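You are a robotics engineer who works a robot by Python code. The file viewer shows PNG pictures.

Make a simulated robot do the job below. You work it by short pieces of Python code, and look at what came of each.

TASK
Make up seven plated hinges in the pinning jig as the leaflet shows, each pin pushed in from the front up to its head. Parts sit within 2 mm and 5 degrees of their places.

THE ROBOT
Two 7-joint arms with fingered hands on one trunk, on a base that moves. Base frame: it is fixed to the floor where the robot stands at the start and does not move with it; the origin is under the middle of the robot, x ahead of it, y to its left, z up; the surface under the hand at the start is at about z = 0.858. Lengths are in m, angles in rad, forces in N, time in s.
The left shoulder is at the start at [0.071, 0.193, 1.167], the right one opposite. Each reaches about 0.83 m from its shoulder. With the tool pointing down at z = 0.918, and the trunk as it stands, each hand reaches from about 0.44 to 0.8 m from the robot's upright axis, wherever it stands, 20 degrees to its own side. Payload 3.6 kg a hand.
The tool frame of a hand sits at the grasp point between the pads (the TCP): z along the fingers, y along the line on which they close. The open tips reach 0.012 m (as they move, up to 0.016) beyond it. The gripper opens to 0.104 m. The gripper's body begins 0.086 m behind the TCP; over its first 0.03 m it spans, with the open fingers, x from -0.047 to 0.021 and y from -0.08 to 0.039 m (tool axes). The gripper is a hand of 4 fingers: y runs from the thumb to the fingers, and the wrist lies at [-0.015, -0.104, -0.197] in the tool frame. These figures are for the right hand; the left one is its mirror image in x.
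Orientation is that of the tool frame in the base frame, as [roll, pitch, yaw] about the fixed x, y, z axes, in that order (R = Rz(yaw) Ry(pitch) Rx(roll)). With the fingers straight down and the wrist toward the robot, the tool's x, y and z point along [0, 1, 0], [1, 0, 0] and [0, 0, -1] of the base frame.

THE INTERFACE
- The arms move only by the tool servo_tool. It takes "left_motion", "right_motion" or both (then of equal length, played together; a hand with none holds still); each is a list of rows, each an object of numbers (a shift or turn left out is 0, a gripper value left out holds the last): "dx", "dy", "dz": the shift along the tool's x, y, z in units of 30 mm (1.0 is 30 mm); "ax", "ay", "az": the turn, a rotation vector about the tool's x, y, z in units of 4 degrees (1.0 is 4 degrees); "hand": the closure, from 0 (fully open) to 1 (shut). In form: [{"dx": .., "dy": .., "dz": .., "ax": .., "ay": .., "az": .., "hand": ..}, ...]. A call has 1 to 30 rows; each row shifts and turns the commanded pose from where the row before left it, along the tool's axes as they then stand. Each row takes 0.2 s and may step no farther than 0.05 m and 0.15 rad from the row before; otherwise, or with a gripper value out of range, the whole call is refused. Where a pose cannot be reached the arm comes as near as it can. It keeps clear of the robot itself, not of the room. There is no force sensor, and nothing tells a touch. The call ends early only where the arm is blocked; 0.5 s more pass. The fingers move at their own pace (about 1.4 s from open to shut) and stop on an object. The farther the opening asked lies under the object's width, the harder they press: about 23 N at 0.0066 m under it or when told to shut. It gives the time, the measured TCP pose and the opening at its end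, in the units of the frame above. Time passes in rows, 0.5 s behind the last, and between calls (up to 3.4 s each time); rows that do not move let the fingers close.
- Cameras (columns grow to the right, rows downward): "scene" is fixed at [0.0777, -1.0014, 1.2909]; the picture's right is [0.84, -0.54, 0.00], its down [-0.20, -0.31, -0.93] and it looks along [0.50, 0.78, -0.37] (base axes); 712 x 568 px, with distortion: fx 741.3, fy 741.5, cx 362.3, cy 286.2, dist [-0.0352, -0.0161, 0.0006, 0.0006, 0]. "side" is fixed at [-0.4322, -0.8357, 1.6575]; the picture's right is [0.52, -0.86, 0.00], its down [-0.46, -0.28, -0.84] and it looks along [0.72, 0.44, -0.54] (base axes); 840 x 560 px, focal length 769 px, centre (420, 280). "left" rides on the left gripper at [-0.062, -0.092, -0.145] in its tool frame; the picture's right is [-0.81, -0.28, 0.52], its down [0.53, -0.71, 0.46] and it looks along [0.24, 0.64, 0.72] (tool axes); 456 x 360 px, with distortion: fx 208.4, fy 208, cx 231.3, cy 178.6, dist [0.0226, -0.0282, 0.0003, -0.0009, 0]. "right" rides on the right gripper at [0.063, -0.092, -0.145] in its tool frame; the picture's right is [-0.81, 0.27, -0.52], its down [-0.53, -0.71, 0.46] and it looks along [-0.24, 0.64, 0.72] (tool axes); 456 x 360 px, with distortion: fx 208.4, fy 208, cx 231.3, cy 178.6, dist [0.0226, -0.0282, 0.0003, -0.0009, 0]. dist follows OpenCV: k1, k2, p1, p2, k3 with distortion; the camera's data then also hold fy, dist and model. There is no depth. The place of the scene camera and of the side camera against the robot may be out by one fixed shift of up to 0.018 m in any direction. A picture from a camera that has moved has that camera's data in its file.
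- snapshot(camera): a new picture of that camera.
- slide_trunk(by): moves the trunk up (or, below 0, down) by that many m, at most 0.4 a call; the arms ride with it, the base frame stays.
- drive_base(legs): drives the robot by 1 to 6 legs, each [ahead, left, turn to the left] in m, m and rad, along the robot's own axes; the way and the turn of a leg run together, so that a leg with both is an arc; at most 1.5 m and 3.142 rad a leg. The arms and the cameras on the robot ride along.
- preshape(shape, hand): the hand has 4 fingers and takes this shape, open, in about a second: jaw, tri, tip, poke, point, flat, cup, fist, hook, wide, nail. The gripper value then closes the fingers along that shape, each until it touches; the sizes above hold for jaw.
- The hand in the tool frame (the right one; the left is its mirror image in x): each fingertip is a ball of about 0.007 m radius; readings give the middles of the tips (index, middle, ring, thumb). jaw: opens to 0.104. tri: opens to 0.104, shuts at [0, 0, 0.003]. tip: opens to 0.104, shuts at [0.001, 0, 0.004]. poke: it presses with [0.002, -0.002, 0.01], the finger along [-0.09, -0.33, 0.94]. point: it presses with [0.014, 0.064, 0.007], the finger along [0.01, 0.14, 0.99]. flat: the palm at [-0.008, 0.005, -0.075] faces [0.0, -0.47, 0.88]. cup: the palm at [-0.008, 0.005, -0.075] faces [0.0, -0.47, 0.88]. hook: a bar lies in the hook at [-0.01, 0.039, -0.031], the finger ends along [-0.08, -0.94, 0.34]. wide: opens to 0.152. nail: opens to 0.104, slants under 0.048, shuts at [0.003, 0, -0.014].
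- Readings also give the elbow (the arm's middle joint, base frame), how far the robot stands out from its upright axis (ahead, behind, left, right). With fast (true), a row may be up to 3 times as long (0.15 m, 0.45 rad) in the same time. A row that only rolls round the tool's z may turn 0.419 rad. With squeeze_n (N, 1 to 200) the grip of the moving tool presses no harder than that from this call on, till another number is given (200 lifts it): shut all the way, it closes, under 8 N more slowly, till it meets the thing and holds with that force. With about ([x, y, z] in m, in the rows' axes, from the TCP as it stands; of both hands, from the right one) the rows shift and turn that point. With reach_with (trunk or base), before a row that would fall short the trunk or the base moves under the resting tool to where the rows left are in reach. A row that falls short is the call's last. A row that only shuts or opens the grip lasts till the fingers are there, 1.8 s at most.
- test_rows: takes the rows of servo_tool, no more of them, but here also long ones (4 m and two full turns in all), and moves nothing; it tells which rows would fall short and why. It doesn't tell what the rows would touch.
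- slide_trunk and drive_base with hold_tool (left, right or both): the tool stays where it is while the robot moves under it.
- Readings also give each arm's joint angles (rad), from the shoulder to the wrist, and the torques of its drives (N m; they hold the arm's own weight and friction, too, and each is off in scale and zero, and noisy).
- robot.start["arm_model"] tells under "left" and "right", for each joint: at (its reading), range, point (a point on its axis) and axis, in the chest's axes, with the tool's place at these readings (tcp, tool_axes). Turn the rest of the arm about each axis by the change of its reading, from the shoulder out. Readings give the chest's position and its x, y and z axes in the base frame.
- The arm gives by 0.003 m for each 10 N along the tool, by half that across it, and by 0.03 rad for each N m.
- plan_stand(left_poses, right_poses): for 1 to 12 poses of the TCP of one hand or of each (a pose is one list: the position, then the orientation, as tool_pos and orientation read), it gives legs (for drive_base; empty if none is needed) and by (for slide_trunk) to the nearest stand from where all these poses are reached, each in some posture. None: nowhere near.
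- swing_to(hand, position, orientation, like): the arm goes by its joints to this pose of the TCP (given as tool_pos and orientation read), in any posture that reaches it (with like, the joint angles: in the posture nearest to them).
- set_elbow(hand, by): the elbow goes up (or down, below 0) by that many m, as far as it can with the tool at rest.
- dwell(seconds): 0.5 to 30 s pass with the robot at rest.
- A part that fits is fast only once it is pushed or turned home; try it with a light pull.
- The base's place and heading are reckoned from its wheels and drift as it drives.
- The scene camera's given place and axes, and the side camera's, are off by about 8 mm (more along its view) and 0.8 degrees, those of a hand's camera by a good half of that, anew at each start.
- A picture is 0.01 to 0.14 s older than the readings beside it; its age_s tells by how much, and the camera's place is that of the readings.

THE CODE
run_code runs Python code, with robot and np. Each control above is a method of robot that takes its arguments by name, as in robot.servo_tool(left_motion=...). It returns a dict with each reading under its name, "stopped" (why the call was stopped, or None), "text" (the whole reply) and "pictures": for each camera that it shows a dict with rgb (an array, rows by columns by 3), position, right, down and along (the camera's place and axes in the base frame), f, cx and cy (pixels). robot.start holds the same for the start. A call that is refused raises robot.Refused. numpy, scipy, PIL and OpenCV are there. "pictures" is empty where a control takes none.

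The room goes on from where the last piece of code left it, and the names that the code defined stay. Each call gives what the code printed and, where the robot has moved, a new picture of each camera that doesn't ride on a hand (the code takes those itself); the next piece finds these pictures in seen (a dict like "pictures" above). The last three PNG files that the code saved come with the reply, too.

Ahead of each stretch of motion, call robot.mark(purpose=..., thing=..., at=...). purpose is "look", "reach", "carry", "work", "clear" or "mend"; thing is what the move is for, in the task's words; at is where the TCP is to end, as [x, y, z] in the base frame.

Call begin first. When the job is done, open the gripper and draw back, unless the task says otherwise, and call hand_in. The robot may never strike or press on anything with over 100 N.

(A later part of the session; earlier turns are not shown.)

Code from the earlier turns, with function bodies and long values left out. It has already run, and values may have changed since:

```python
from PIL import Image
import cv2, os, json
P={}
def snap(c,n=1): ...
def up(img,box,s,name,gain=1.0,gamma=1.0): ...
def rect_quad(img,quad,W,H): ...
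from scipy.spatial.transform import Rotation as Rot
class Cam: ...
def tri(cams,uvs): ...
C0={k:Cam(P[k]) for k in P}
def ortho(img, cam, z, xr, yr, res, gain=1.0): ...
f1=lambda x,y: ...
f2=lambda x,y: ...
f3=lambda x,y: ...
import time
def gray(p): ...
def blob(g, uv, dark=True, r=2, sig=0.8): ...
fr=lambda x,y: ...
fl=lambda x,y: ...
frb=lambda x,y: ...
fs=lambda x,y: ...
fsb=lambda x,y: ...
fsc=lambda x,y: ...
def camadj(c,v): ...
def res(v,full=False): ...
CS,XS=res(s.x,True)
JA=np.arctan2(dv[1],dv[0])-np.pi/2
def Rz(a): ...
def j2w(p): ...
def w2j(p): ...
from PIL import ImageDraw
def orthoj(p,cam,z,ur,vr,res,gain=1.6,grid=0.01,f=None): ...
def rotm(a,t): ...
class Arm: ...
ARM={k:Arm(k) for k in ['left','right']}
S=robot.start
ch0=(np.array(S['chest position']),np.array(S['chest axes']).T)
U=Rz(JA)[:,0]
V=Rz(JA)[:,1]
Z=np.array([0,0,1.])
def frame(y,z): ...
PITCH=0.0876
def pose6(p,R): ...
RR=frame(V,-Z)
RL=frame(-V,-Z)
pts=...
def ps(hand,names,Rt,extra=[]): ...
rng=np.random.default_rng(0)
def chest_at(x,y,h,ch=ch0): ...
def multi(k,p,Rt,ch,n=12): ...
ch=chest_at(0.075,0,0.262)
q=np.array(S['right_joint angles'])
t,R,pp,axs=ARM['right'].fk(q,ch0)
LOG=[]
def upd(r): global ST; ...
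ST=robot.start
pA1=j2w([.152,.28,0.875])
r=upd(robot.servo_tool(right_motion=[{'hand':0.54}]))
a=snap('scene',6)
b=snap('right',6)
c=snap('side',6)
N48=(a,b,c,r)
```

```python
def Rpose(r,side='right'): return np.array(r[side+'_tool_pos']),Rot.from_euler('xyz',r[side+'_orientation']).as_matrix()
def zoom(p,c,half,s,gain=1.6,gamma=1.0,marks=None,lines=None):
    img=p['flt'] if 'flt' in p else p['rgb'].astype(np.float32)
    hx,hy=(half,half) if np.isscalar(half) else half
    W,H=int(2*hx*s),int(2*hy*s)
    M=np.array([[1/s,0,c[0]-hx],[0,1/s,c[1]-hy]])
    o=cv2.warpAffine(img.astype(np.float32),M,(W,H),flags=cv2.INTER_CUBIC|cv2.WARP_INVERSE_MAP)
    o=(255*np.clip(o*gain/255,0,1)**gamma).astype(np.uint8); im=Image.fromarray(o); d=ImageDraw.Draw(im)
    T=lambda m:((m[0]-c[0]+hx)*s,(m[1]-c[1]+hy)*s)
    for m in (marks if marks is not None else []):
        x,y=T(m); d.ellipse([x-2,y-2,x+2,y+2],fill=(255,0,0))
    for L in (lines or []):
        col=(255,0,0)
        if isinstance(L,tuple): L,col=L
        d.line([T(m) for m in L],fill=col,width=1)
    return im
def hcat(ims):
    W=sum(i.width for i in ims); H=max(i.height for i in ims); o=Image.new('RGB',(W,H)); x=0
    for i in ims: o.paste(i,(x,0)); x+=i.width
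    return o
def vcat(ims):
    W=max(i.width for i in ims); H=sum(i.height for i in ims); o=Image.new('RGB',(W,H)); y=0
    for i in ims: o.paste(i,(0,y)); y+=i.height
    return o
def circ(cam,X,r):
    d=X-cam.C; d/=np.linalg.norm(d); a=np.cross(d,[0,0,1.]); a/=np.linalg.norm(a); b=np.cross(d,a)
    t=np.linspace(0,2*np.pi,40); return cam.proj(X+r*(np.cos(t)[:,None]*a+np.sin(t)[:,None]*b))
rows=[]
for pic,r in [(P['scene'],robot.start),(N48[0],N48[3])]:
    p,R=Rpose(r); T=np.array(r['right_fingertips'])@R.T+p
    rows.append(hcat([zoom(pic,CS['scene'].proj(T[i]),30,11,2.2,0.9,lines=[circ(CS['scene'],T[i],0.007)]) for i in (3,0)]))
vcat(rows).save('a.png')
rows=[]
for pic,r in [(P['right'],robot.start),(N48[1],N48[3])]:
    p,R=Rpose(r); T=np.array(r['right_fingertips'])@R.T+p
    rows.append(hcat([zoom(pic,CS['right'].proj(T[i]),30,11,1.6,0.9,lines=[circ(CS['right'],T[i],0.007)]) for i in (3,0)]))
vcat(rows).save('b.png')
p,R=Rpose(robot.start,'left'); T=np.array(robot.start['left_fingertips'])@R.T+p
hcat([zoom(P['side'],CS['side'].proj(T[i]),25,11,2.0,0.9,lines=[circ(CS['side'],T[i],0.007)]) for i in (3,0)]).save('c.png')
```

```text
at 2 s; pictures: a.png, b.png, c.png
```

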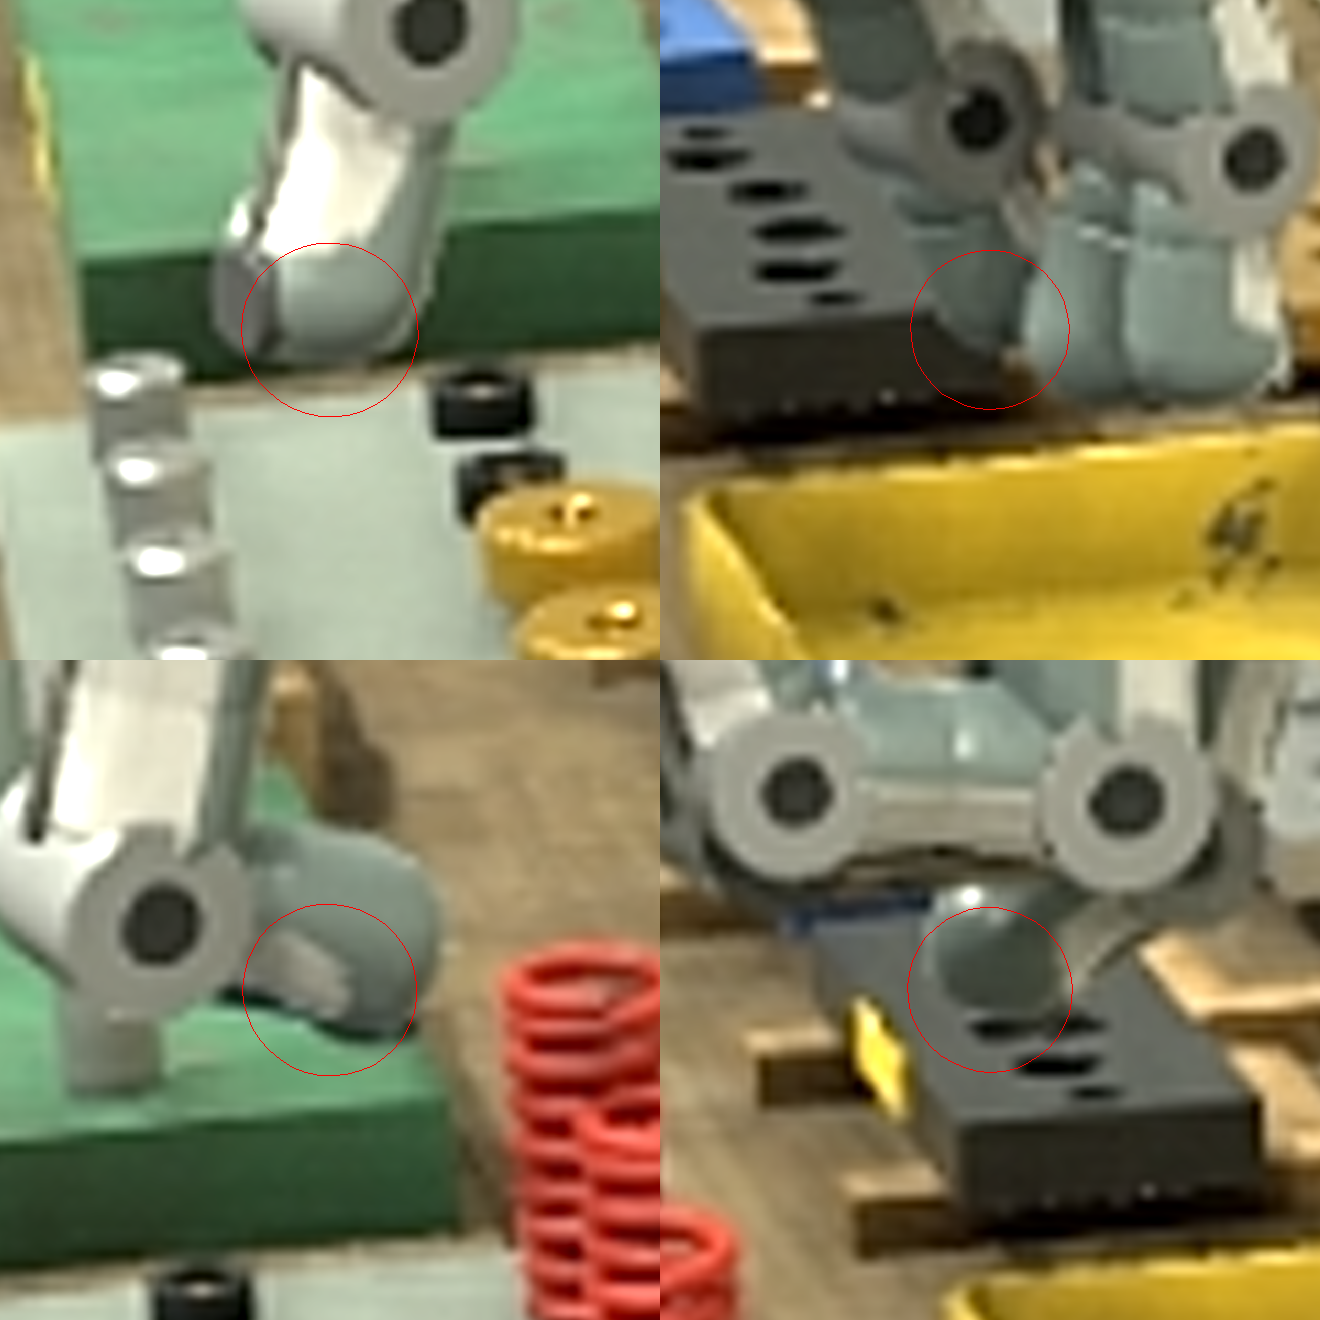

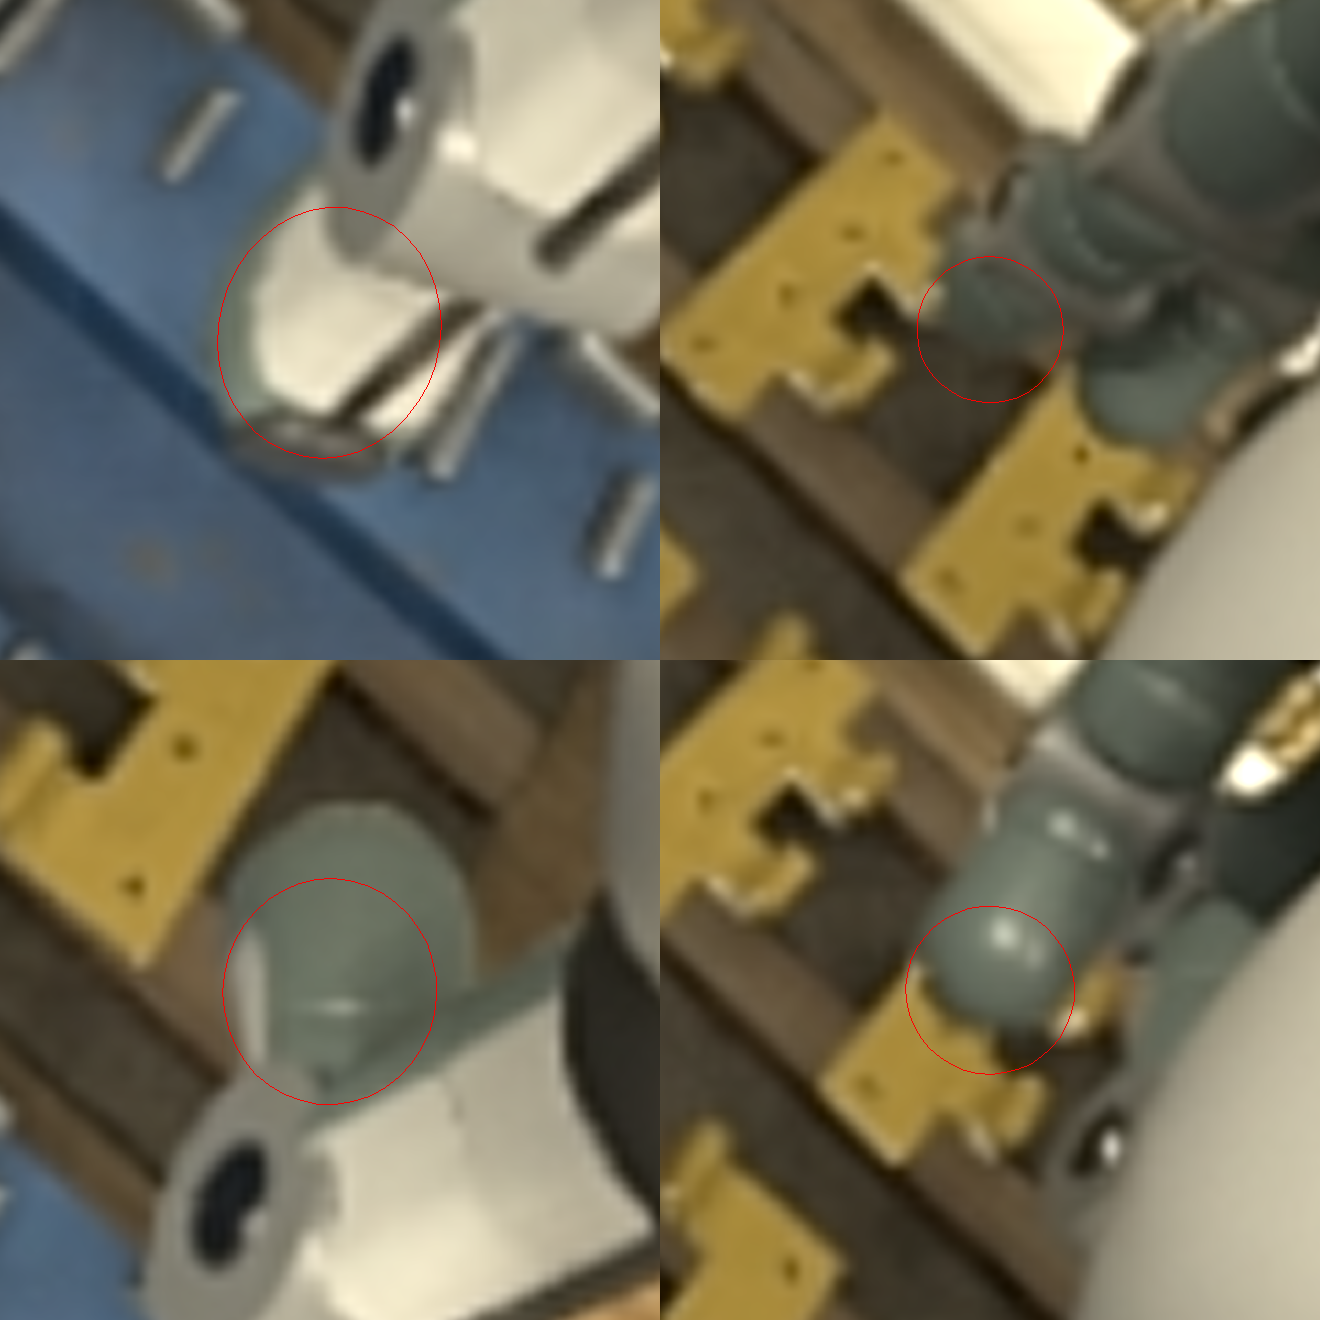

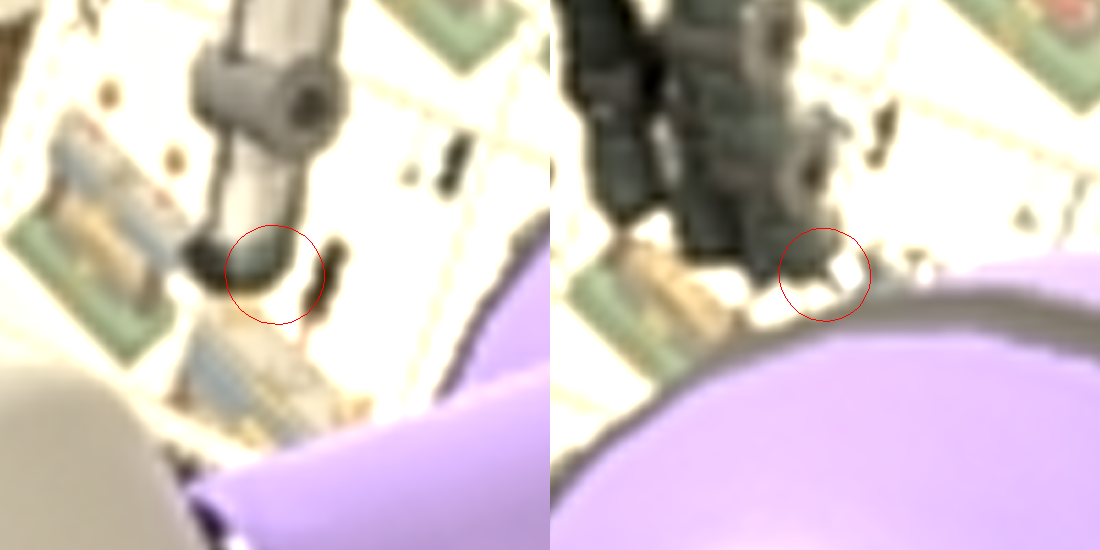

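```python
print('cams in jig frame',{k:np.round(w2j(CS[k].C),3) for k in CS})
# bench edge and legs
for uv in [(226,316),(400,440),(500,520)]: print('edge',np.round(w2j(CS['side'].onz(np.array(uv,float),0.858)),3))
print('leaflet',np.round(w2j(tri([CS['side'],CS['scene']],[np.array([497,101.]),np.array([553,115.])])[0]),3),np.round(w2j(tri([CS['side'],CS['scene']],[np.array([614,323.]),np.array([612,423.])])[0]),3))
print('post ball',np.round(w2j(tri([CS['side'],CS['scene']],[np.array([586.5,423.]),np.array([302,482.5])])[0]),3))
def base_j(u,v,h): 
    p=j2w([u,v,0]); return p[0],p[1],JA+h
def evalstand(u,v,h,poses,q=None,ch=ch0,verbose=False):
    c=chest_at(*base_j(u,v,h),ch); q=np.array([1.5,0.9,-1.0,1.5,1.5,-1.2,-0.7]) if q is None else q; worst=9
    for nm,p,Rt in poses:
        q2,e,m,el=ARM['right'].ik(p,Rt,q,c,it=50)
        sc=min(m,q2[3]-0.35) if e<2e-3 else -10*e
        if e<2e-3: q=q2
        if verbose: print(nm,'%.2f'%sc,np.round(q2,2),'elbow',np.round(w2j(el),2))
        worst=min(worst,sc)
    return worst
LP=[(n,j2w([*pts[n],0.885]),RR) for n in ['B1','J1','J4','J7','B7']]
t0=time.time()
for u in [-0.34,-0.37,-0.40]:
    for h in [0,15,30,45]:
        print(u,h,[round(evalstand(u,v,np.radians(h),LP),2) for v in [0.05,0.1,0.15,0.2,0.25]])
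print(time.time()-t0)
```

```text
cams in jig frame {'scene': array([-0.07 , -0.774,  1.284]), 'side': array([-0.616, -0.756,  1.649]), 'left': array([0.006, 0.151, 1.324]), 'right': array([-0.078, -0.08 ,  1.233])}
edge [-0.086  0.302  0.858]
edge [-0.075 -0.146  0.858]
edge [-0.081 -0.342  0.858]
leaflet [0.534 0.219 1.121] [ 0.383 -0.2    0.862]
post ball [ 0.005 -0.395  1.004]
-0.34 0 [np.float64(-0.73), np.float64(-0.32), np.float64(-0.12), np.float64(-0.25), np.float64(-0.44)]
-0.34 15 [np.float64(-0.15), np.float64(0.04), np.float64(0.09), np.float64(0.1), np.float64(-0.2)]
-0.34 30 [np.float64(-0.53), np.float64(-0.31), np.float64(0.02), np.float64(0.01), np.float64(-0.32)]
-0.34 45 [np.float64(-0.91), np.float64(-0.42), np.float64(-0.32), np.float64(-0.82), np.float64(-1.13)]
-0.37 0 [np.float64(-1.0), np.float64(-0.6), np.float64(-0.4), np.float64(-0.48), np.float64(-0.66)]
-0.37 15 [np.float64(-0.28), np.float64(-0.04), np.float64(-0.11), np.float64(-0.2), np.float64(-0.43)]
-0.37 30 [np.float64(0.01), np.float64(0.04), np.float64(0.11), np.float64(-0.05), np.float64(-0.32)]
-0.37 45 [np.float64(-0.34), np.float64(0.02), np.float64(0.02), np.float64(-0.28), np.float64(-0.52)]
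-0.4 0 [np.float64(-1.21), np.float64(-0.87), np.float64(-0.58), np.float64(-0.74), np.float64(-0.92)]
-0.4 15 [np.float64(-0.55), np.float64(-0.33), np.float64(-0.27), np.float64(-0.43), np.float64(-0.68)]
-0.4 30 [np.float64(-0.16), np.float64(0.14), np.float64(-0.08), np.float64(-0.26), np.float64(-0.6)]
-0.4 45 [np.float64(0.04), np.float64(0.06), np.float64(-0.28), np.float64(-0.26), np.float64(-0.5)]
11.690787076950073
at 2 s; pictures: none, as the robot has not moved
```

```python
def row_to(p0,R0,p1,R1):
    d=R0.T@(p1-p0)/0.03; a=Rot.from_matrix(R0.T@R1).as_rotvec()/np.radians(4)
    return dict(dx=float(d[0]),dy=float(d[1]),dz=float(d[2]),ax=float(a[0]),ay=float(a[1]),az=float(a[2]))
p0,R0=Rpose(ST)
for x in [0.7,0.76,0.8,0.85,0.9,0.95,1.0]:
    r=robot.test_rows(right_motion=[row_to(p0,R0,np.array([x,-0.25,0.89]),R0)])
    print(x,r['text'])
```

```text
0.7 every row is in reach
right fingertips at the last pose, as now bent (base frame): [[0.731, -0.251, 0.904], [0.696, -0.261, 0.937], [0.693, -0.277, 0.945], [0.668, -0.251, 0.904]]
0.76 every row is in reach
right fingertips at the last pose, as now bent (base frame): [[0.791, -0.251, 0.904], [0.756, -0.261, 0.937], [0.753, -0.277, 0.945], [0.728, -0.251, 0.904]]
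0.8 right hand would fall short: row 1 (row 1: the arm is stretched; short by 0.036 m and 0.0 rad; the last pose is in reach with the trunk moved by -0.2 m; with reach_with the robot looks for a place from which the rows are in reach)
right fingertips at the last pose, as now bent (base frame): [[0.831, -0.251, 0.904], [0.796, -0.261, 0.937], [0.793, -0.277, 0.945], [0.768, -0.251, 0.904]]
0.85 right hand would fall short: row 1 (row 1: the arm is stretched; short by 0.09 m and 0.0 rad; no clear posture reaches the last pose from here; it does with the base 0.1 m ahead and 0.0 to the left and the trunk moved by -0.15; with reach_with the robot looks for a place from which the rows are in reach)
right fingertips at the last pose, as now bent (base frame): [[0.881, -0.251, 0.904], [0.846, -0.261, 0.936], [0.843, -0.277, 0.944], [0.818, -0.251, 0.903]]
0.9 right hand would fall short: row 1 (row 1: the arm is stretched; short by 0.144 m and 0.0 rad; no clear posture reaches the last pose from here; it does with the base 0.2 m ahead and 0.0 to the left; with reach_with the robot looks for a place from which the rows are in reach)
right fingertips at the last pose, as now bent (base frame): [[0.931, -0.251, 0.904], [0.896, -0.261, 0.937], [0.893, -0.277, 0.944], [0.868, -0.251, 0.904]]
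0.95 right hand would fall short: row 1 (row 1: the arm is stretched; short by 0.198 m and 0.0 rad; no clear posture reaches the last pose from here; it does with the base 0.2 m ahead and 0.0 to the left and the trunk moved by -0.15; with reach_with the robot looks for a place from which the rows are in reach)
right fingertips at the last pose, as now bent (base frame): [[0.981, -0.251, 0.903], [0.946, -0.261, 0.936], [0.943, -0.277, 0.944], [0.918, -0.251, 0.903]]
1.0 right hand would fall short: row 1 (row 1: the arm is stretched; short by 0.249 m and 0.0 rad; no clear posture reaches the last pose from here; it does with the base 0.3 m ahead and 0.0 to the left; with reach_with the robot looks for a place from which the rows are in reach)
right fingertips at the last pose, as now bent (base frame): [[1.031, -0.252, 0.903], [0.996, -0.262, 0.936], [0.993, -0.278, 0.944], [0.968, -0.252, 0.903]]
at 2 s; pictures: scene, side
```

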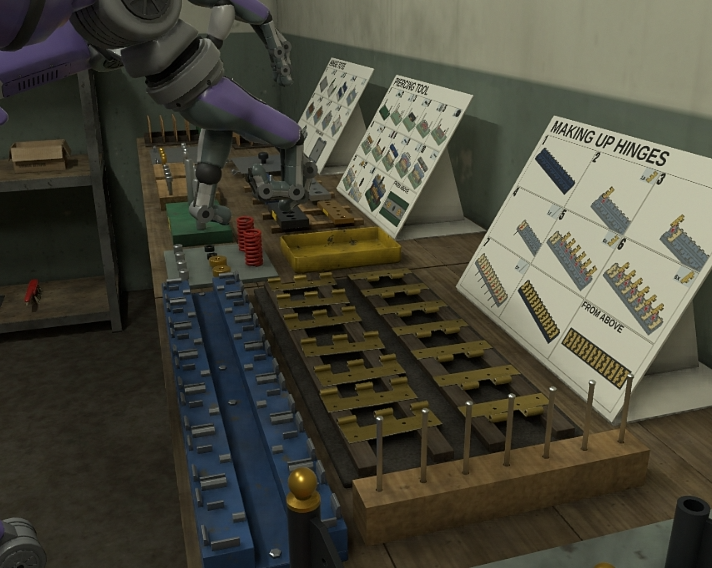

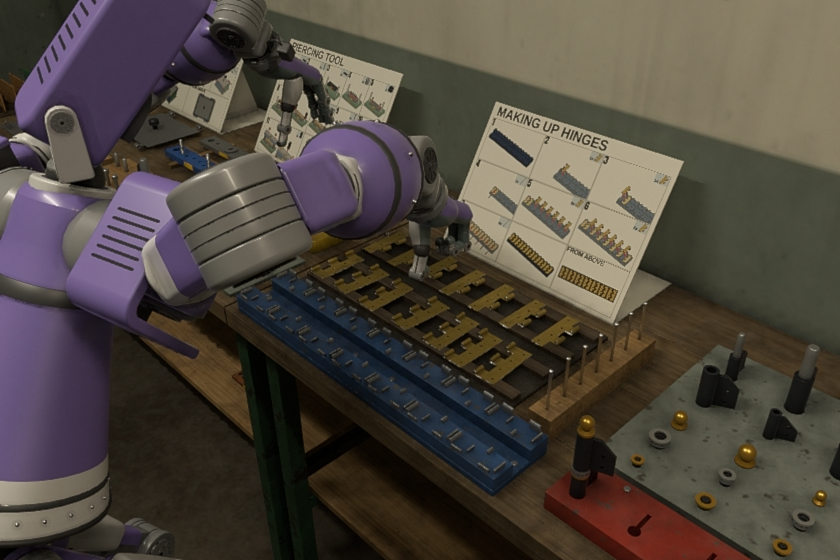

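```python
for z in [0.05,0.1,0.15,0.2]:
    print('z',z,'wheel side',np.round(CS['side'].onz(np.array([174,545.]),z),3),'wheel scene',np.round(CS['scene'].onz(np.array([46,550.]),z),3),'wheel right',np.round(CS['right'].onz(np.array([5,337.]),z),3))
print(tri([CS['side'],CS['scene']],[np.array([160,543.]),np.array([22,555.])]))
# leg front face & shelf edge, assuming planes u=const
def onu(cam,uv,u):
    d=cam.ray(np.array(uv,float)); c=w2j(cam.C); dj=d@Rz(JA); t=(u-c[0])/dj[0]; return c+t*dj
for u in [-0.07,-0.05,-0.03]:
    print(u,'leg',np.round(onu(CS['side'],(283,558),u),3),np.round(onu(CS['side'],(237,335),u),3),'shelf',np.round(onu(CS['side'],(308,492),u),3),np.round(onu(CS['side'],(375,558),u),3))
def pinR(a,psi=0):
    # insertion orientation: pin along +U, pin dir in tool = (-cos a,0,sin a)
    return rotm(U,psi)@rotm(V,-a)@RR
def pickR(a,phi):
    # fingers point to azimuth phi (from U, to the left) and a below level, tool x about up
    h=np.cos(phi)*U+np.sin(phi)*V; z=np.cos(a)*h-np.sin(a)*Z; x=np.sin(a)*h+np.cos(a)*Z
    return np.c_[x,np.cross(z,x),z]
a=np.radians(12); dp=np.array([-np.cos(a),0,np.sin(a)]); print(pinR(a)@dp@Rz(JA),pickR(a,0.3)@dp)
def trunkdist(X,c):
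    # distance to trunk axis segment
    A=c[0]+c[1][:,2]*0.05; B=c[0]-c[1][:,2]*0.35; t=np.clip((X-A)@(B-A)/((B-A)@(B-A)),0,1); return np.linalg.norm(X-(A+t*(B-A)))
def evalpins(u,v,h,st,pn,phi=0.35,verbose=False):
    c=chest_at(*base_j(u,v,h)); worst=9; q=np.array([1.5,0.9,-1.0,1.5,1.5,-1.2,-0.7])
    L=[(f'ins{k}',j2w([uu,(4-k)*PITCH,0.892]),pinR(a)) for k in st for uu in (-0.15,)]+[(f'pin{k}',j2w([0.095+0.04*(k-1),-0.275,0.95]),pickR(a,phi)) for k in pn]
    for nm,p,Rt in L:
        q2,e,m,el=ARM['right'].ik(p,Rt,q,c,it=50)
        t,R,pp,axs=ARM['right'].fk(q2,c)
        td=min(trunkdist(pp[5],c),trunkdist(p+Rt@np.array([0.063,-0.092,-0.145]),c)+0.03)
        sc=min(m,q2[3]-0.35,(td-0.2)*5) if e<2e-3 else -10*e
        if e<2e-3: q=q2
        if verbose: print(nm,'%.2f'%sc,'td %.3f'%td,np.round(q2,2),'elbow',np.round(w2j(el),2))
        worst=min(worst,sc)
    return round(float(worst),2)
for u in [-0.45,-0.49,-0.53]:
    for h in [-20,-10,0,10,20]:
        print(u,h,'first',[evalpins(u,v,np.radians(h),[1],[1]) for v in [0.0,0.1,0.2]],'rest',[evalpins(u,v,np.radians(h),[2,3,4,5,7],[2,7]) for v in [-0.1,0.0,0.1,0.2]])
```

```text
z 0.05 wheel side [0.322 0.365 0.05 ] wheel scene [0.171 0.62  0.05 ] wheel right [ 0.074 -0.14   0.05 ]
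z 0.1 wheel side [0.298 0.328 0.1  ] wheel scene [0.168 0.555 0.1  ] wheel right [ 0.081 -0.148  0.1  ]
z 0.15 wheel side [0.275 0.29  0.15 ] wheel scene [0.164 0.489 0.15 ] wheel right [ 0.089 -0.155  0.15 ]
z 0.2 wheel side [0.251 0.252 0.2  ] wheel scene [0.161 0.424 0.2  ] wheel right [ 0.096 -0.163  0.2  ]
(array([0.10617629, 0.06564336, 0.48024726]), [array([0. , 0.5]), array([ 0.2, -0.5])])
-0.07 leg [-0.07   0.263  0.213] [-0.07   0.304  0.806] shelf [-0.07   0.127  0.531] [-0.07  -0.065  0.516]
-0.05 leg [-0.05  0.3   0.16] [-0.05   0.343  0.776] shelf [-0.05   0.159  0.49 ] [-0.05  -0.04   0.475]
-0.03 leg [-0.03   0.338  0.108] [-0.03   0.381  0.745] shelf [-0.03   0.191  0.449] [-0.03  -0.014  0.433]
[ 1.00000000e+00 -2.20369594e-17  1.20753471e-17] [-9.52829510e-18 -7.48680036e-19 -1.00000000e+00]
-0.45 -20 first [-0.45, 0.24, 0.18] rest [-0.69, 0.12, -0.09, -0.38]
-0.45 -10 first [0.09, 0.24, 0.2] rest [0.05, 0.03, 0.03, -0.09]
-0.45 0 first [0.25, 0.22, 0.09] rest [-0.22, -0.45, -9.03, -0.42]
-0.45 10 first [0.22, -2.17, -0.17] rest [-0.68, -1.09, -1.07, -1.03]
-0.45 20 first [-2.04, 0.0, -0.79] rest [-1.39, -1.72, -1.67, -1.69]
-0.49 -20 first [-0.5, 0.24, 0.15] rest [-0.76, -0.36, -0.47, -0.77]
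-0.49 -10 first [0.1, 0.41, 0.19] rest [-0.13, -0.02, -0.14, -0.44]
-0.49 0 first [0.28, 0.39, 0.2] rest [0.09, 0.05, 0.0, -0.17]
-0.49 10 first [0.34, 0.32, -0.45] rest [-0.02, -0.32, -0.3, -0.26]
-0.49 20 first [-1.95, -1.46, -0.23] rest [-0.65, -0.85, -0.81, -0.83]
-0.53 -20 first [-0.65, 0.22, 0.15] rest [-0.91, -0.75, -0.83, -1.12]
-0.53 -10 first [0.09, 0.41, 0.16] rest [-0.45, -0.39, -0.51, -0.78]
-0.53 0 first [0.29, 0.56, 0.23] rest [-0.04, -0.05, -0.21, -0.52]
-0.53 10 first [0.47, 0.43, 0.2] rest [0.01, -10.34, 0.08, -0.31]
-0.53 20 first [0.39, -2.23, 0.07] rest [-0.14, -0.09, -0.07, -0.15]
at 2 s; pictures: none, as the robot has not moved
```

```python
# nominal hand-camera mounts (camera in tool frame)
MOUNT={}
for k in ['left','right']:
    p,R=Rpose(robot.start,k); c=C0[k]; MOUNT[k]=(R.T@(c.C-p),c.R@R); print(k,np.round(MOUNT[k][0],4),np.round(MOUNT[k][1],3))
def nomcam(k,p,R):
    c=C0[k].copy(); c.C=p+R@MOUNT[k][0]; c.R=MOUNT[k][1]@R.T; return c
Lst=(-0.385,0.125,np.radians(30)); Qst=(-0.49,0.08,0.0)
for (u,v,z,yaw,tl) in [(-0.02,0.42,0.97,-40,0),(-0.01,0.41,0.97,-30,0),(0.0,0.42,0.97,-30,15),(-0.02,0.43,0.98,-30,20),(-0.03,0.42,0.97,-15,15)]:
    y=np.cos(np.radians(yaw))*U+np.sin(np.radians(yaw))*V
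    R=rotm(U,-np.radians(tl))@frame(y,-Z); p=j2w([u,v,z]); c=nomcam('left',p,R)
    T=[j2w([-0.051,(4-k)*PITCH,0.891]) for k in (1,2,4,7)]+[j2w([0.051,0.263,0.891]),j2w([-0.16,0.263,0.891])]
    out=[]
    for st in (Lst,Qst):
        q,e,m,el=ARM['left'].ik(p,R,np.array([1.6,0.5,-1.2,1.6,1.5,-1.2,0]),chest_at(*base_j(*st))); out.append((round(e,4),round(m,2),np.round(q,2)))
    print((u,v,z,yaw,tl),'cam',np.round(w2j(c.C),3),'d %.3f'%np.linalg.norm(c.C-T[0]),np.round(c.proj(np.array(T))).tolist(),out)
up(P['left']['rgb'],(0,0,456,360),2,'a.png',1.5)
for k in range(1,8):
    for a_ in 'AB':
        H=[w2j(XS[n]) for n in [f'{a_}{k}h{i}' for i in range(4)]]
        print(a_,k,np.round(np.mean(H,0)*1000,1),np.round(np.degrees(np.arctan2((H[3]-H[0]+(H[2]-H[1]))[1],(H[3]-H[0]+H[2]-H[1])[0])),2))
```

```text
left [-0.0613 -0.0916 -0.1442] [[-0.809 -0.276  0.519]
 [ 0.535 -0.712  0.455]
 [ 0.244  0.646  0.724]]
right [ 0.0621 -0.0915 -0.1452] [[-0.81   0.274 -0.519]
 [-0.533 -0.715  0.453]
 [-0.247  0.643  0.725]]
(-0.02, 0.42, 0.97, -40, 0) cam [-0.13   0.432  1.114] d 0.291 [[342.0, 128.0], [363.0, 74.0], [393.0, -8.0], [400.0, -60.0], [270.0, 125.0], [470.0, 135.0]] [(np.float64(0.0), np.float64(0.5), array([ 1.74,  0.86, -1.17,  2.01,  1.53, -1.15, -0.14])), (np.float64(0.0), np.float64(0.62), array([ 1.43,  1.48, -0.9 ,  1.89,  1.75, -1.02, -0.36]))]
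(-0.01, 0.41, 0.97, -30, 0) cam [-0.12   0.403  1.114] d 0.272 [[371.0, 144.0], [408.0, 82.0], [449.0, -6.0], [344.0, 60.0], [291.0, 127.0], [511.0, 180.0]] [(np.float64(0.0), np.float64(0.45), array([ 1.76,  0.84, -1.21,  2.06,  1.37, -1.14,  0.14])), (np.float64(0.0), np.float64(0.56), array([ 1.47,  1.46, -0.93,  1.95,  1.57, -0.99, -0.06]))]
(0.0, 0.42, 0.97, -30, 15) cam [-0.11   0.45   1.111] d 0.295 [[375.0, 176.0], [407.0, 130.0], [449.0, 65.0], [470.0, 16.0], [299.0, 153.0], [503.0, 219.0]] [(np.float64(0.0), np.float64(0.61), array([ 1.58,  0.85, -1.01,  1.9 ,  1.61, -1.08, -0.08])), (np.float64(0.0), np.float64(0.75), array([ 1.24,  1.47, -0.76,  1.76,  1.95, -0.89, -0.35]))]
(-0.02, 0.43, 0.98, -30, 20) cam [-0.13   0.472  1.118] d 0.319 [[357.0, 182.0], [386.0, 145.0], [428.0, 90.0], [460.0, 43.0], [291.0, 160.0], [469.0, 222.0]] [(np.float64(0.0), np.float64(0.6), array([ 1.5 ,  0.92, -0.91,  1.91,  1.73, -1.09, -0.14])), (np.float64(0.0), np.float64(0.66), array([ 1.27,  1.57, -0.85,  1.76,  2.2 , -0.85, -0.5 ]))]
(-0.03, 0.42, 0.97, -15, 15) cam [-0.134  0.423  1.118] d 0.290 [[374.0, 184.0], [426.0, 143.0], [495.0, 81.0], [422.0, 87.0], [309.0, 145.0], [488.0, 257.0]] [(np.float64(0.0), np.float64(0.4), array([ 1.6 ,  0.98, -1.07,  2.11,  1.42, -1.04,  0.35])), (np.float64(0.0), np.float64(0.53), array([ 1.35,  1.63, -0.95,  1.98,  1.77, -0.74,  0.09]))]
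A 1 [152.6 272.9 872.8] -0.32
B 1 [280.9 283.9 872.8] -0.45
A 2 [151.5 199.2 872.8] -4.15
B 2 [281.  211.9 872.9] -0.16
A 3 [148.7 126.9 872.9] 0.15
B 3 [280.8 140.  872.9] -0.12
A 4 [152.3  40.3 872.9] -3.63
B 4 [280.8  67.8 872.8] 0.04
A 5 [153.4 -34.5 872.9] 1.77
B 5 [280.8  -4.4 872.9] 0.36
A 6 [145.6 -92.6 872.8] 0.02
B 6 [281.1 -76.3 872.8] -0.18
A 7 [ 150.  -153.5  872.9] 3.24
B 7 [ 280.9 -148.7  872.8] -0.32
at 2 s; pictures: a.png
```

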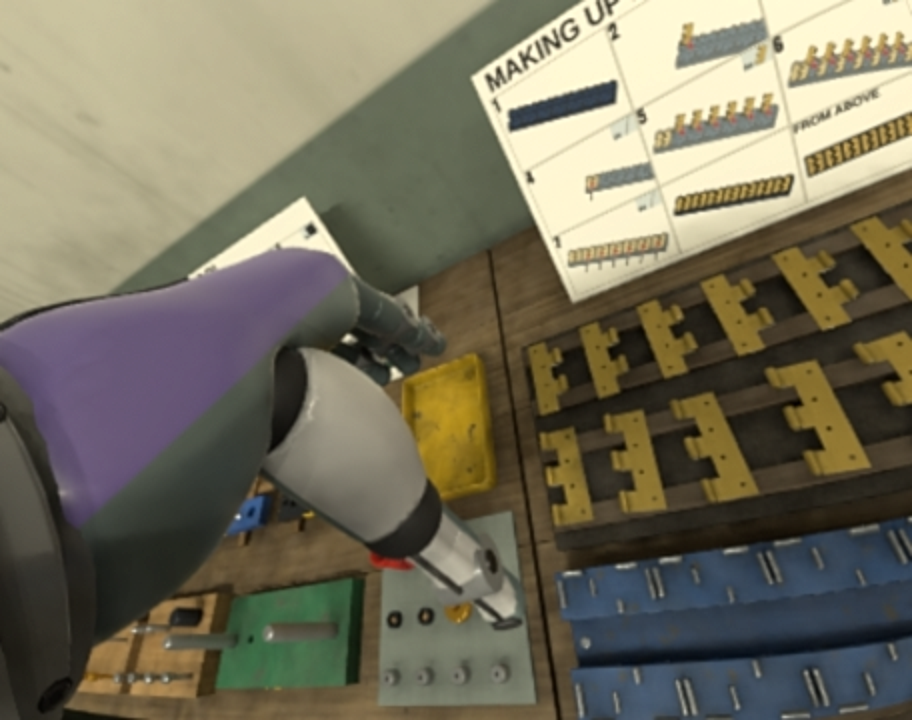

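```python
def chest(r=None):
    r=r or ST; return np.array(r['chest position']),np.array(r['chest axes']).T
def leg_to(u,v,h):
    x,y,hh=base_j(u,v,h); x0,y0,h0=ST['robot x, y, heading']; dh=hh-h0
    d=Rz(-(h0+dh/2))@np.array([x-x0,y-y0,0]); k=1 if abs(dh)<1e-3 else (dh/2)/np.sin(dh/2)
    return [[float(d[0]*k),float(d[1]*k),float(dh)]]
VIEWS=[]
def look(tag,cams=('right','left','scene','side'),n=4):
    v={'tag':tag,'st':{k:x for k,x in ST.items() if k not in('pictures','text')}}
    for c in cams: v[c]=snap(c,n)
    VIEWS.append(v); return v
VIEWS.append({'tag':'start','st':{k:x for k,x in robot.start.items() if k not in('pictures','text')},**P})
VIEWS.append({'tag':'nail','st':{k:x for k,x in N48[3].items() if k not in('pictures','text')},'scene':N48[0],'right':N48[1],'side':N48[2]})
print(leg_to(*Lst))
robot.mark(purpose='reach',thing='three-knuckle hinge leaf',at=[float(x) for x in pA1])
r=upd(robot.drive_base(legs=leg_to(*Lst))); print(r['text'])
look('base')
y=np.cos(np.radians(-42))*U+np.sin(np.radians(-42))*V
RLp=rotm(U,-np.radians(12))@frame(y,-Z); pLp=j2w([-0.03,0.42,0.97])
q,e,m,el=ARM['left'].ik(pLp,RLp,np.array([1.6,0.5,-1.2,1.6,1.5,-1.2,0]),chest()); print(q,e,m)
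robot.mark(purpose='clear',thing='left hand out of the way, beside the pinning jig',at=[float(x) for x in pLp])
ps_=pose6(pLp,RLp)
r=upd(robot.swing_to(hand='left',position=ps_[:3],orientation=ps_[3:],like=[float(x) for x in q])); print(r['text'])
robot.mark(purpose='reach',thing='three-knuckle hinge leaf',at=[float(x) for x in pA1])
r=upd(robot.preshape(shape='tri',hand='right')); print(r['right_fingertips'],r['right_grip_width'])
v=look('park')
up(v['left']['rgb'],(0,0,456,360),2.5,'a.png',1.5)
up(v['right']['rgb'],(0,0,456,360),2.5,'b.png',1.5)
print(ps_)
```

```text
[[-0.0014863583611870155, -0.046286035634758665, 0.26676489277960636]]
time_s: 4.0
left_tool_pos: [0.4837, 0.0268, 1.1799]
left_orientation: [3.141, 0.002, 1.84]
left_grip_width: 0.1036
left_shape: jaw
left_fingertips: [[-0.0057, 0.0581, 0.0034], [0.0107, 0.0593, 0.004], [0.0278, 0.0603, 0.0], [-0.0006, -0.0596, 0.0019]]
left_joint angles: [2.251, 0.143, -1.08, 1.703, 1.131, -2.005, 1.346]
left_joint torques: [15.86, 0.39, 6.96, -0.45, -0.6, 0.18, 0.05]
left_elbow: [0.3128, 0.2576, 1.2389]
right_tool_pos: [0.4392, -0.3253, 1.0861]
right_orientation: [-3.141, -0.003, 1.841]
right_grip_width: 0.0481
right_shape: nail
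right_fingertips: [[0.0012, 0.0304, -0.0145], [-0.0087, -0.004, -0.0466], [-0.0251, -0.0072, -0.0552], [0.0006, -0.0328, -0.014]]
right_joint angles: [1.162, 2.368, -0.656, 2.33, 1.972, -0.661, 0.267]
right_joint torques: [2.34, 7.29, 6.76, -3.55, 0.01, 0.68, -0.16]
right_elbow: [0.0776, -0.4651, 1.3459]
trunk travel left (down, up): [-0.4, 0.136]
robot x, y, heading: [0.0044, -0.0469, 0.271]
stands out: [0.557, 0.26, 0.274, 0.499]
chest position: [0.0562, -0.0315, 1.1772]
chest axes: [[0.8488, 0.235, -0.4736], [-0.2667, 0.9638, 0.0002], [0.4565, 0.1261, 0.8808]]
[ 1.55799916  0.89555784 -0.99276209  1.93994154  1.72509902 -1.12979684
 -0.31897642] 4.8639463555082205e-06 0.5733284554599574
time_s: 6.4
left_tool_pos: [0.4231, 0.1496, 0.9695]
left_orientation: [2.996, 0.156, 0.567]
left_grip_width: 0.1037
left_shape: jaw
left_fingertips: [[-0.0057, 0.0581, 0.0034], [0.0107, 0.0593, 0.004], [0.0278, 0.0603, 0.0], [-0.0006, -0.0596, 0.0019]]
left_joint angles: [1.518, 0.878, -0.939, 1.936, 1.709, -1.161, -0.319]
left_joint torques: [13.02, 3.26, 7.47, 1.76, 0.39, 0.73, 0.03]
left_elbow: [0.1495, 0.426, 1.0721]
right_tool_pos: [0.4391, -0.3252, 1.0862]
right_orientation: [-3.141, -0.003, 1.843]
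right_grip_width: 0.0481
right_shape: nail
right_fingertips: [[0.0012, 0.0304, -0.0145], [-0.0087, -0.004, -0.0466], [-0.0251, -0.0072, -0.0552], [0.0006, -0.0328, -0.014]]
right_joint angles: [1.159, 2.368, -0.658, 2.332, 1.969, -0.66, 0.271]
right_joint torques: [1.3, 7.65, 6.9, -3.18, -0.06, 0.69, -0.11]
right_elbow: [0.0758, -0.463, 1.3489]
trunk travel left (down, up): [-0.4, 0.136]
robot x, y, heading: [0.0044, -0.0471, 0.271]
stands out: [0.517, 0.26, 0.494, 0.499]
chest position: [0.0555, -0.0329, 1.1766]
chest axes: [[0.8495, 0.2354, -0.4722], [-0.267, 0.9637, 0.0001], [0.4551, 0.126, 0.8815]]
[[0.0083, 0.0578, 0.0026], [-0.0091, 0.0526, 0.0038], [-0.0251, -0.0072, -0.0552], [0.0013, -0.0589, 0.0023]] 0.0938
[0.4234606053107797, 0.1499563165660744, 0.9699999999999999, 3.0003121142255713, 0.15512995718809486, 0.5719255166530635]
at 8 s; pictures: scene, side, a.png, b.png
```

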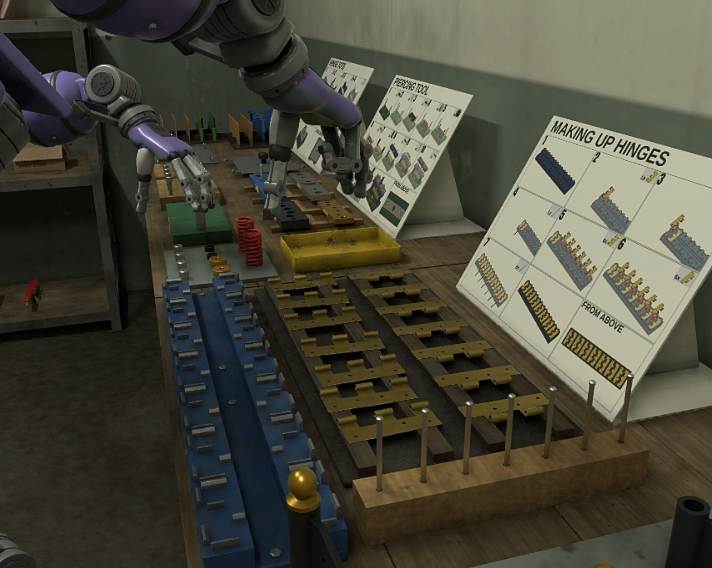

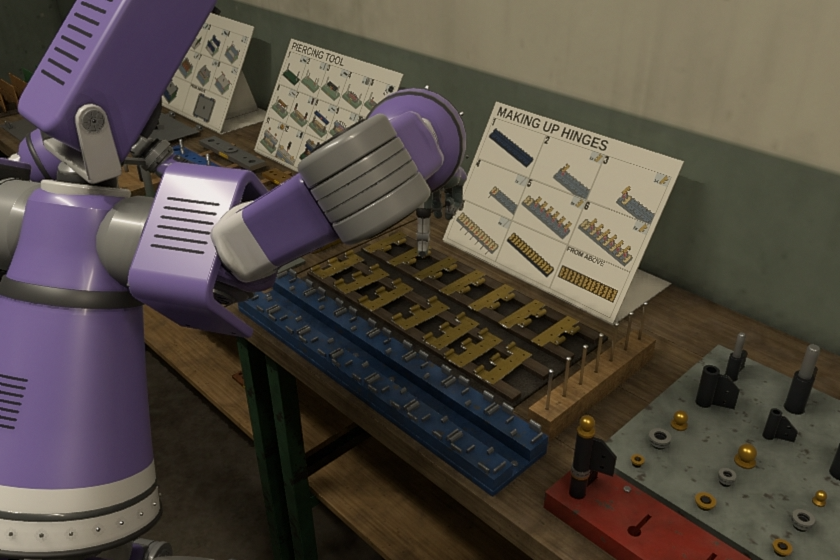

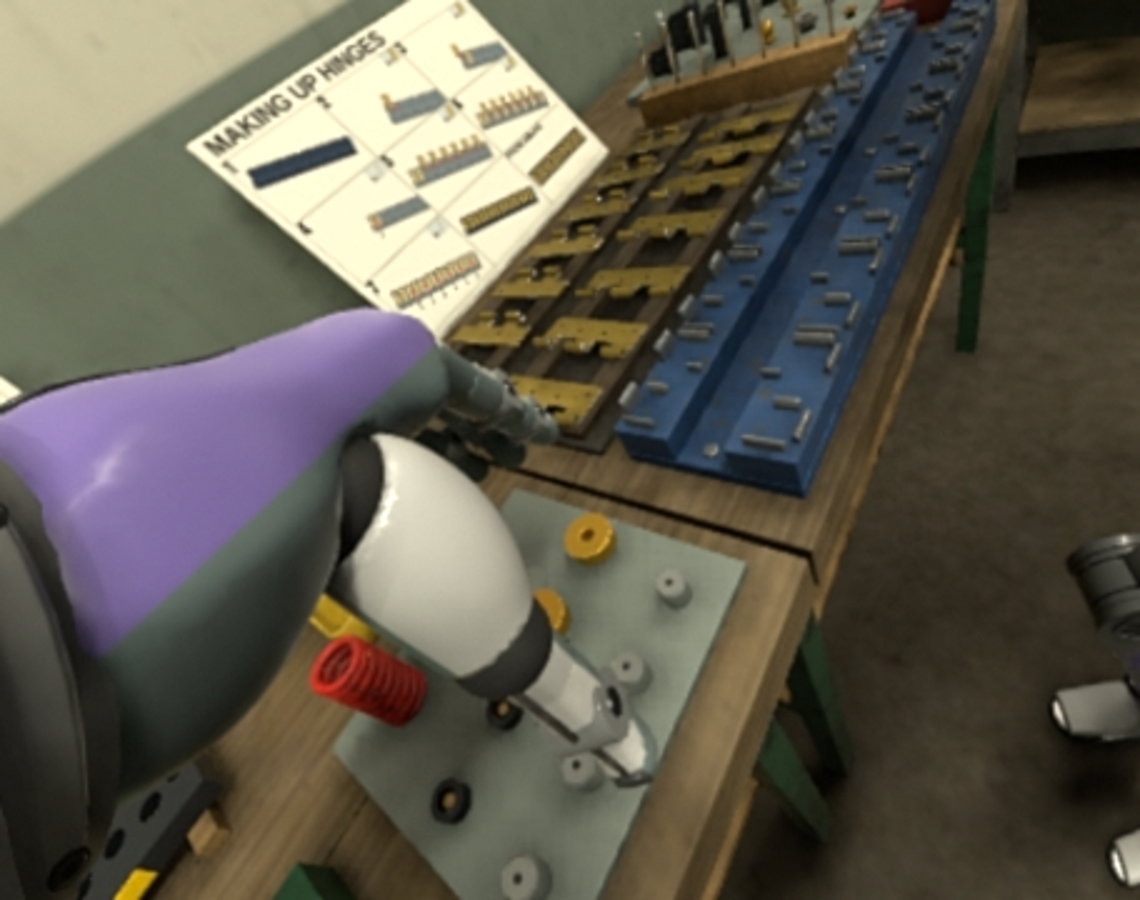

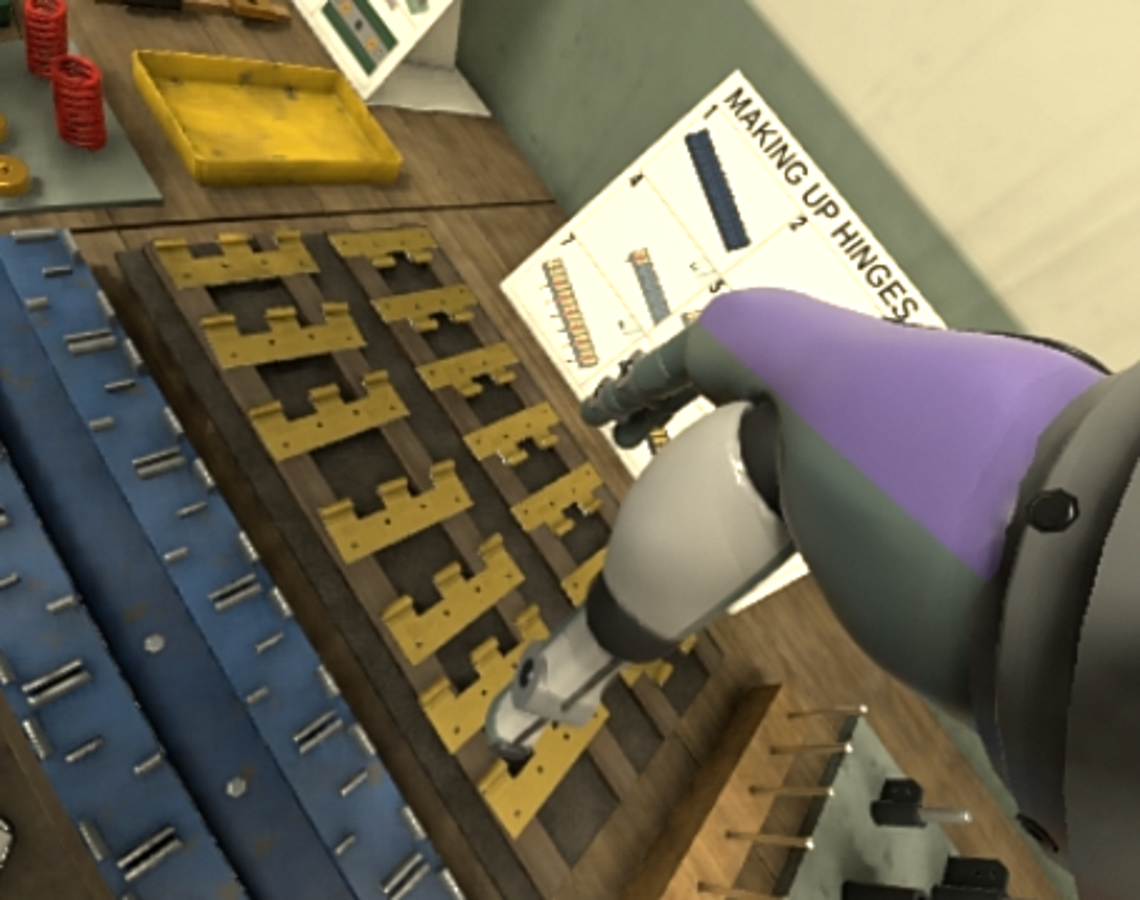

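```python
pH=j2w([0.1526,0.281,0.945])
q0=np.array(ST['right_joint angles'])
q,e,m,el=ARM['right'].ik(pH,RR,np.array([1.5,0.9,-1.0,1.5,1.5,-1.2,-0.7]),chest()); print(np.round(q,2),e,m,w2j(el))
for t in np.linspace(0,1,9):
    p,R,pp,ax=ARM['right'].fk(q0+t*(q-q0),chest()); print(np.round(w2j(p),3),np.round(R[:,2]@Rz(JA),2),'elbow',np.round(w2j(pp[3]),2))
```

```text
[ 1.66  0.85 -1.09  1.71  1.51 -1.15 -0.29] 4.5912819006795885e-06 0.7986559487837219 [ 0.06479067 -0.08937161  1.09175016]
[ 0.104 -0.036  1.085] [-0.  0. -1.] elbow [-0.21 -0.26  1.35]
[ 0.125 -0.025  1.066] [-0.01  0.05 -1.  ] elbow [-0.17 -0.28  1.3 ]
[ 0.144 -0.005  1.044] [-0.03  0.09 -1.  ] elbow [-0.14 -0.29  1.26]
[0.16  0.025 1.02 ] [-0.05  0.11 -0.99] elbow [-0.09 -0.29  1.21]
[0.172 0.064 0.997] [-0.07  0.11 -0.99] elbow [-0.05 -0.27  1.18]
[0.178 0.111 0.977] [-0.08  0.1  -0.99] elbow [-0.02 -0.24  1.14]
[0.177 0.165 0.961] [-0.07  0.08 -0.99] elbow [ 0.02 -0.2   1.12]
[0.169 0.222 0.95 ] [-0.05  0.04 -1.  ] elbow [ 0.04 -0.15  1.1 ]
[0.153 0.281 0.945] [ 0.  0. -1.] elbow [ 0.06 -0.09  1.09]
at 8 s; pictures: none, as the robot has not moved
```

```python
ps_=pose6(pH,RR)
r=upd(robot.swing_to(hand='right',position=ps_[:3],orientation=ps_[3:],like=[float(x) for x in q]))
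print({k:r[k] for k in r if k.startswith('right') or k.startswith('chest')},ps_)
CMD=[pH.copy(),RR.copy()]
v=look('hoverA1')
up(v['left']['rgb'],(150,0,456,250),4,'a.png',1.5)
up(v['right']['rgb'],(0,0,456,360),3,'b.png',1.3)
```

```text
{'right_tool_pos': [0.5652, -0.0302, 0.9451], 'right_orientation': [-3.14, -0.001, 2.887], 'right_grip_width': 0.1013, 'right_shape': 'tri', 'right_fingertips': [[0.0083, 0.0578, 0.0026], [-0.0089, 0.0588, 0.0045], [-0.0251, -0.0072, -0.0552], [-0.0004, -0.0603, 0.0006]], 'right_joint angles': [1.651, 0.846, -1.068, 1.714, 1.503, -1.168, -0.291], 'right_joint torques': [18.88, 1.77, 9.61, 1.96, 0.31, 0.77, -0.14], 'right_elbow': [0.3866, -0.3667, 1.0868], 'chest position': [0.0556, -0.0321, 1.1758], 'chest axes': [[0.8485, 0.2351, -0.4741], [-0.267, 0.9637, 0.0001], [0.4569, 0.1266, 0.8804]]} [0.5651238043326993, -0.030585362951083134, 0.9449999999999998, 3.141592653589793, 0.0, 2.8867587707711007]
at 11 s; pictures: scene, side, a.png, b.png
```

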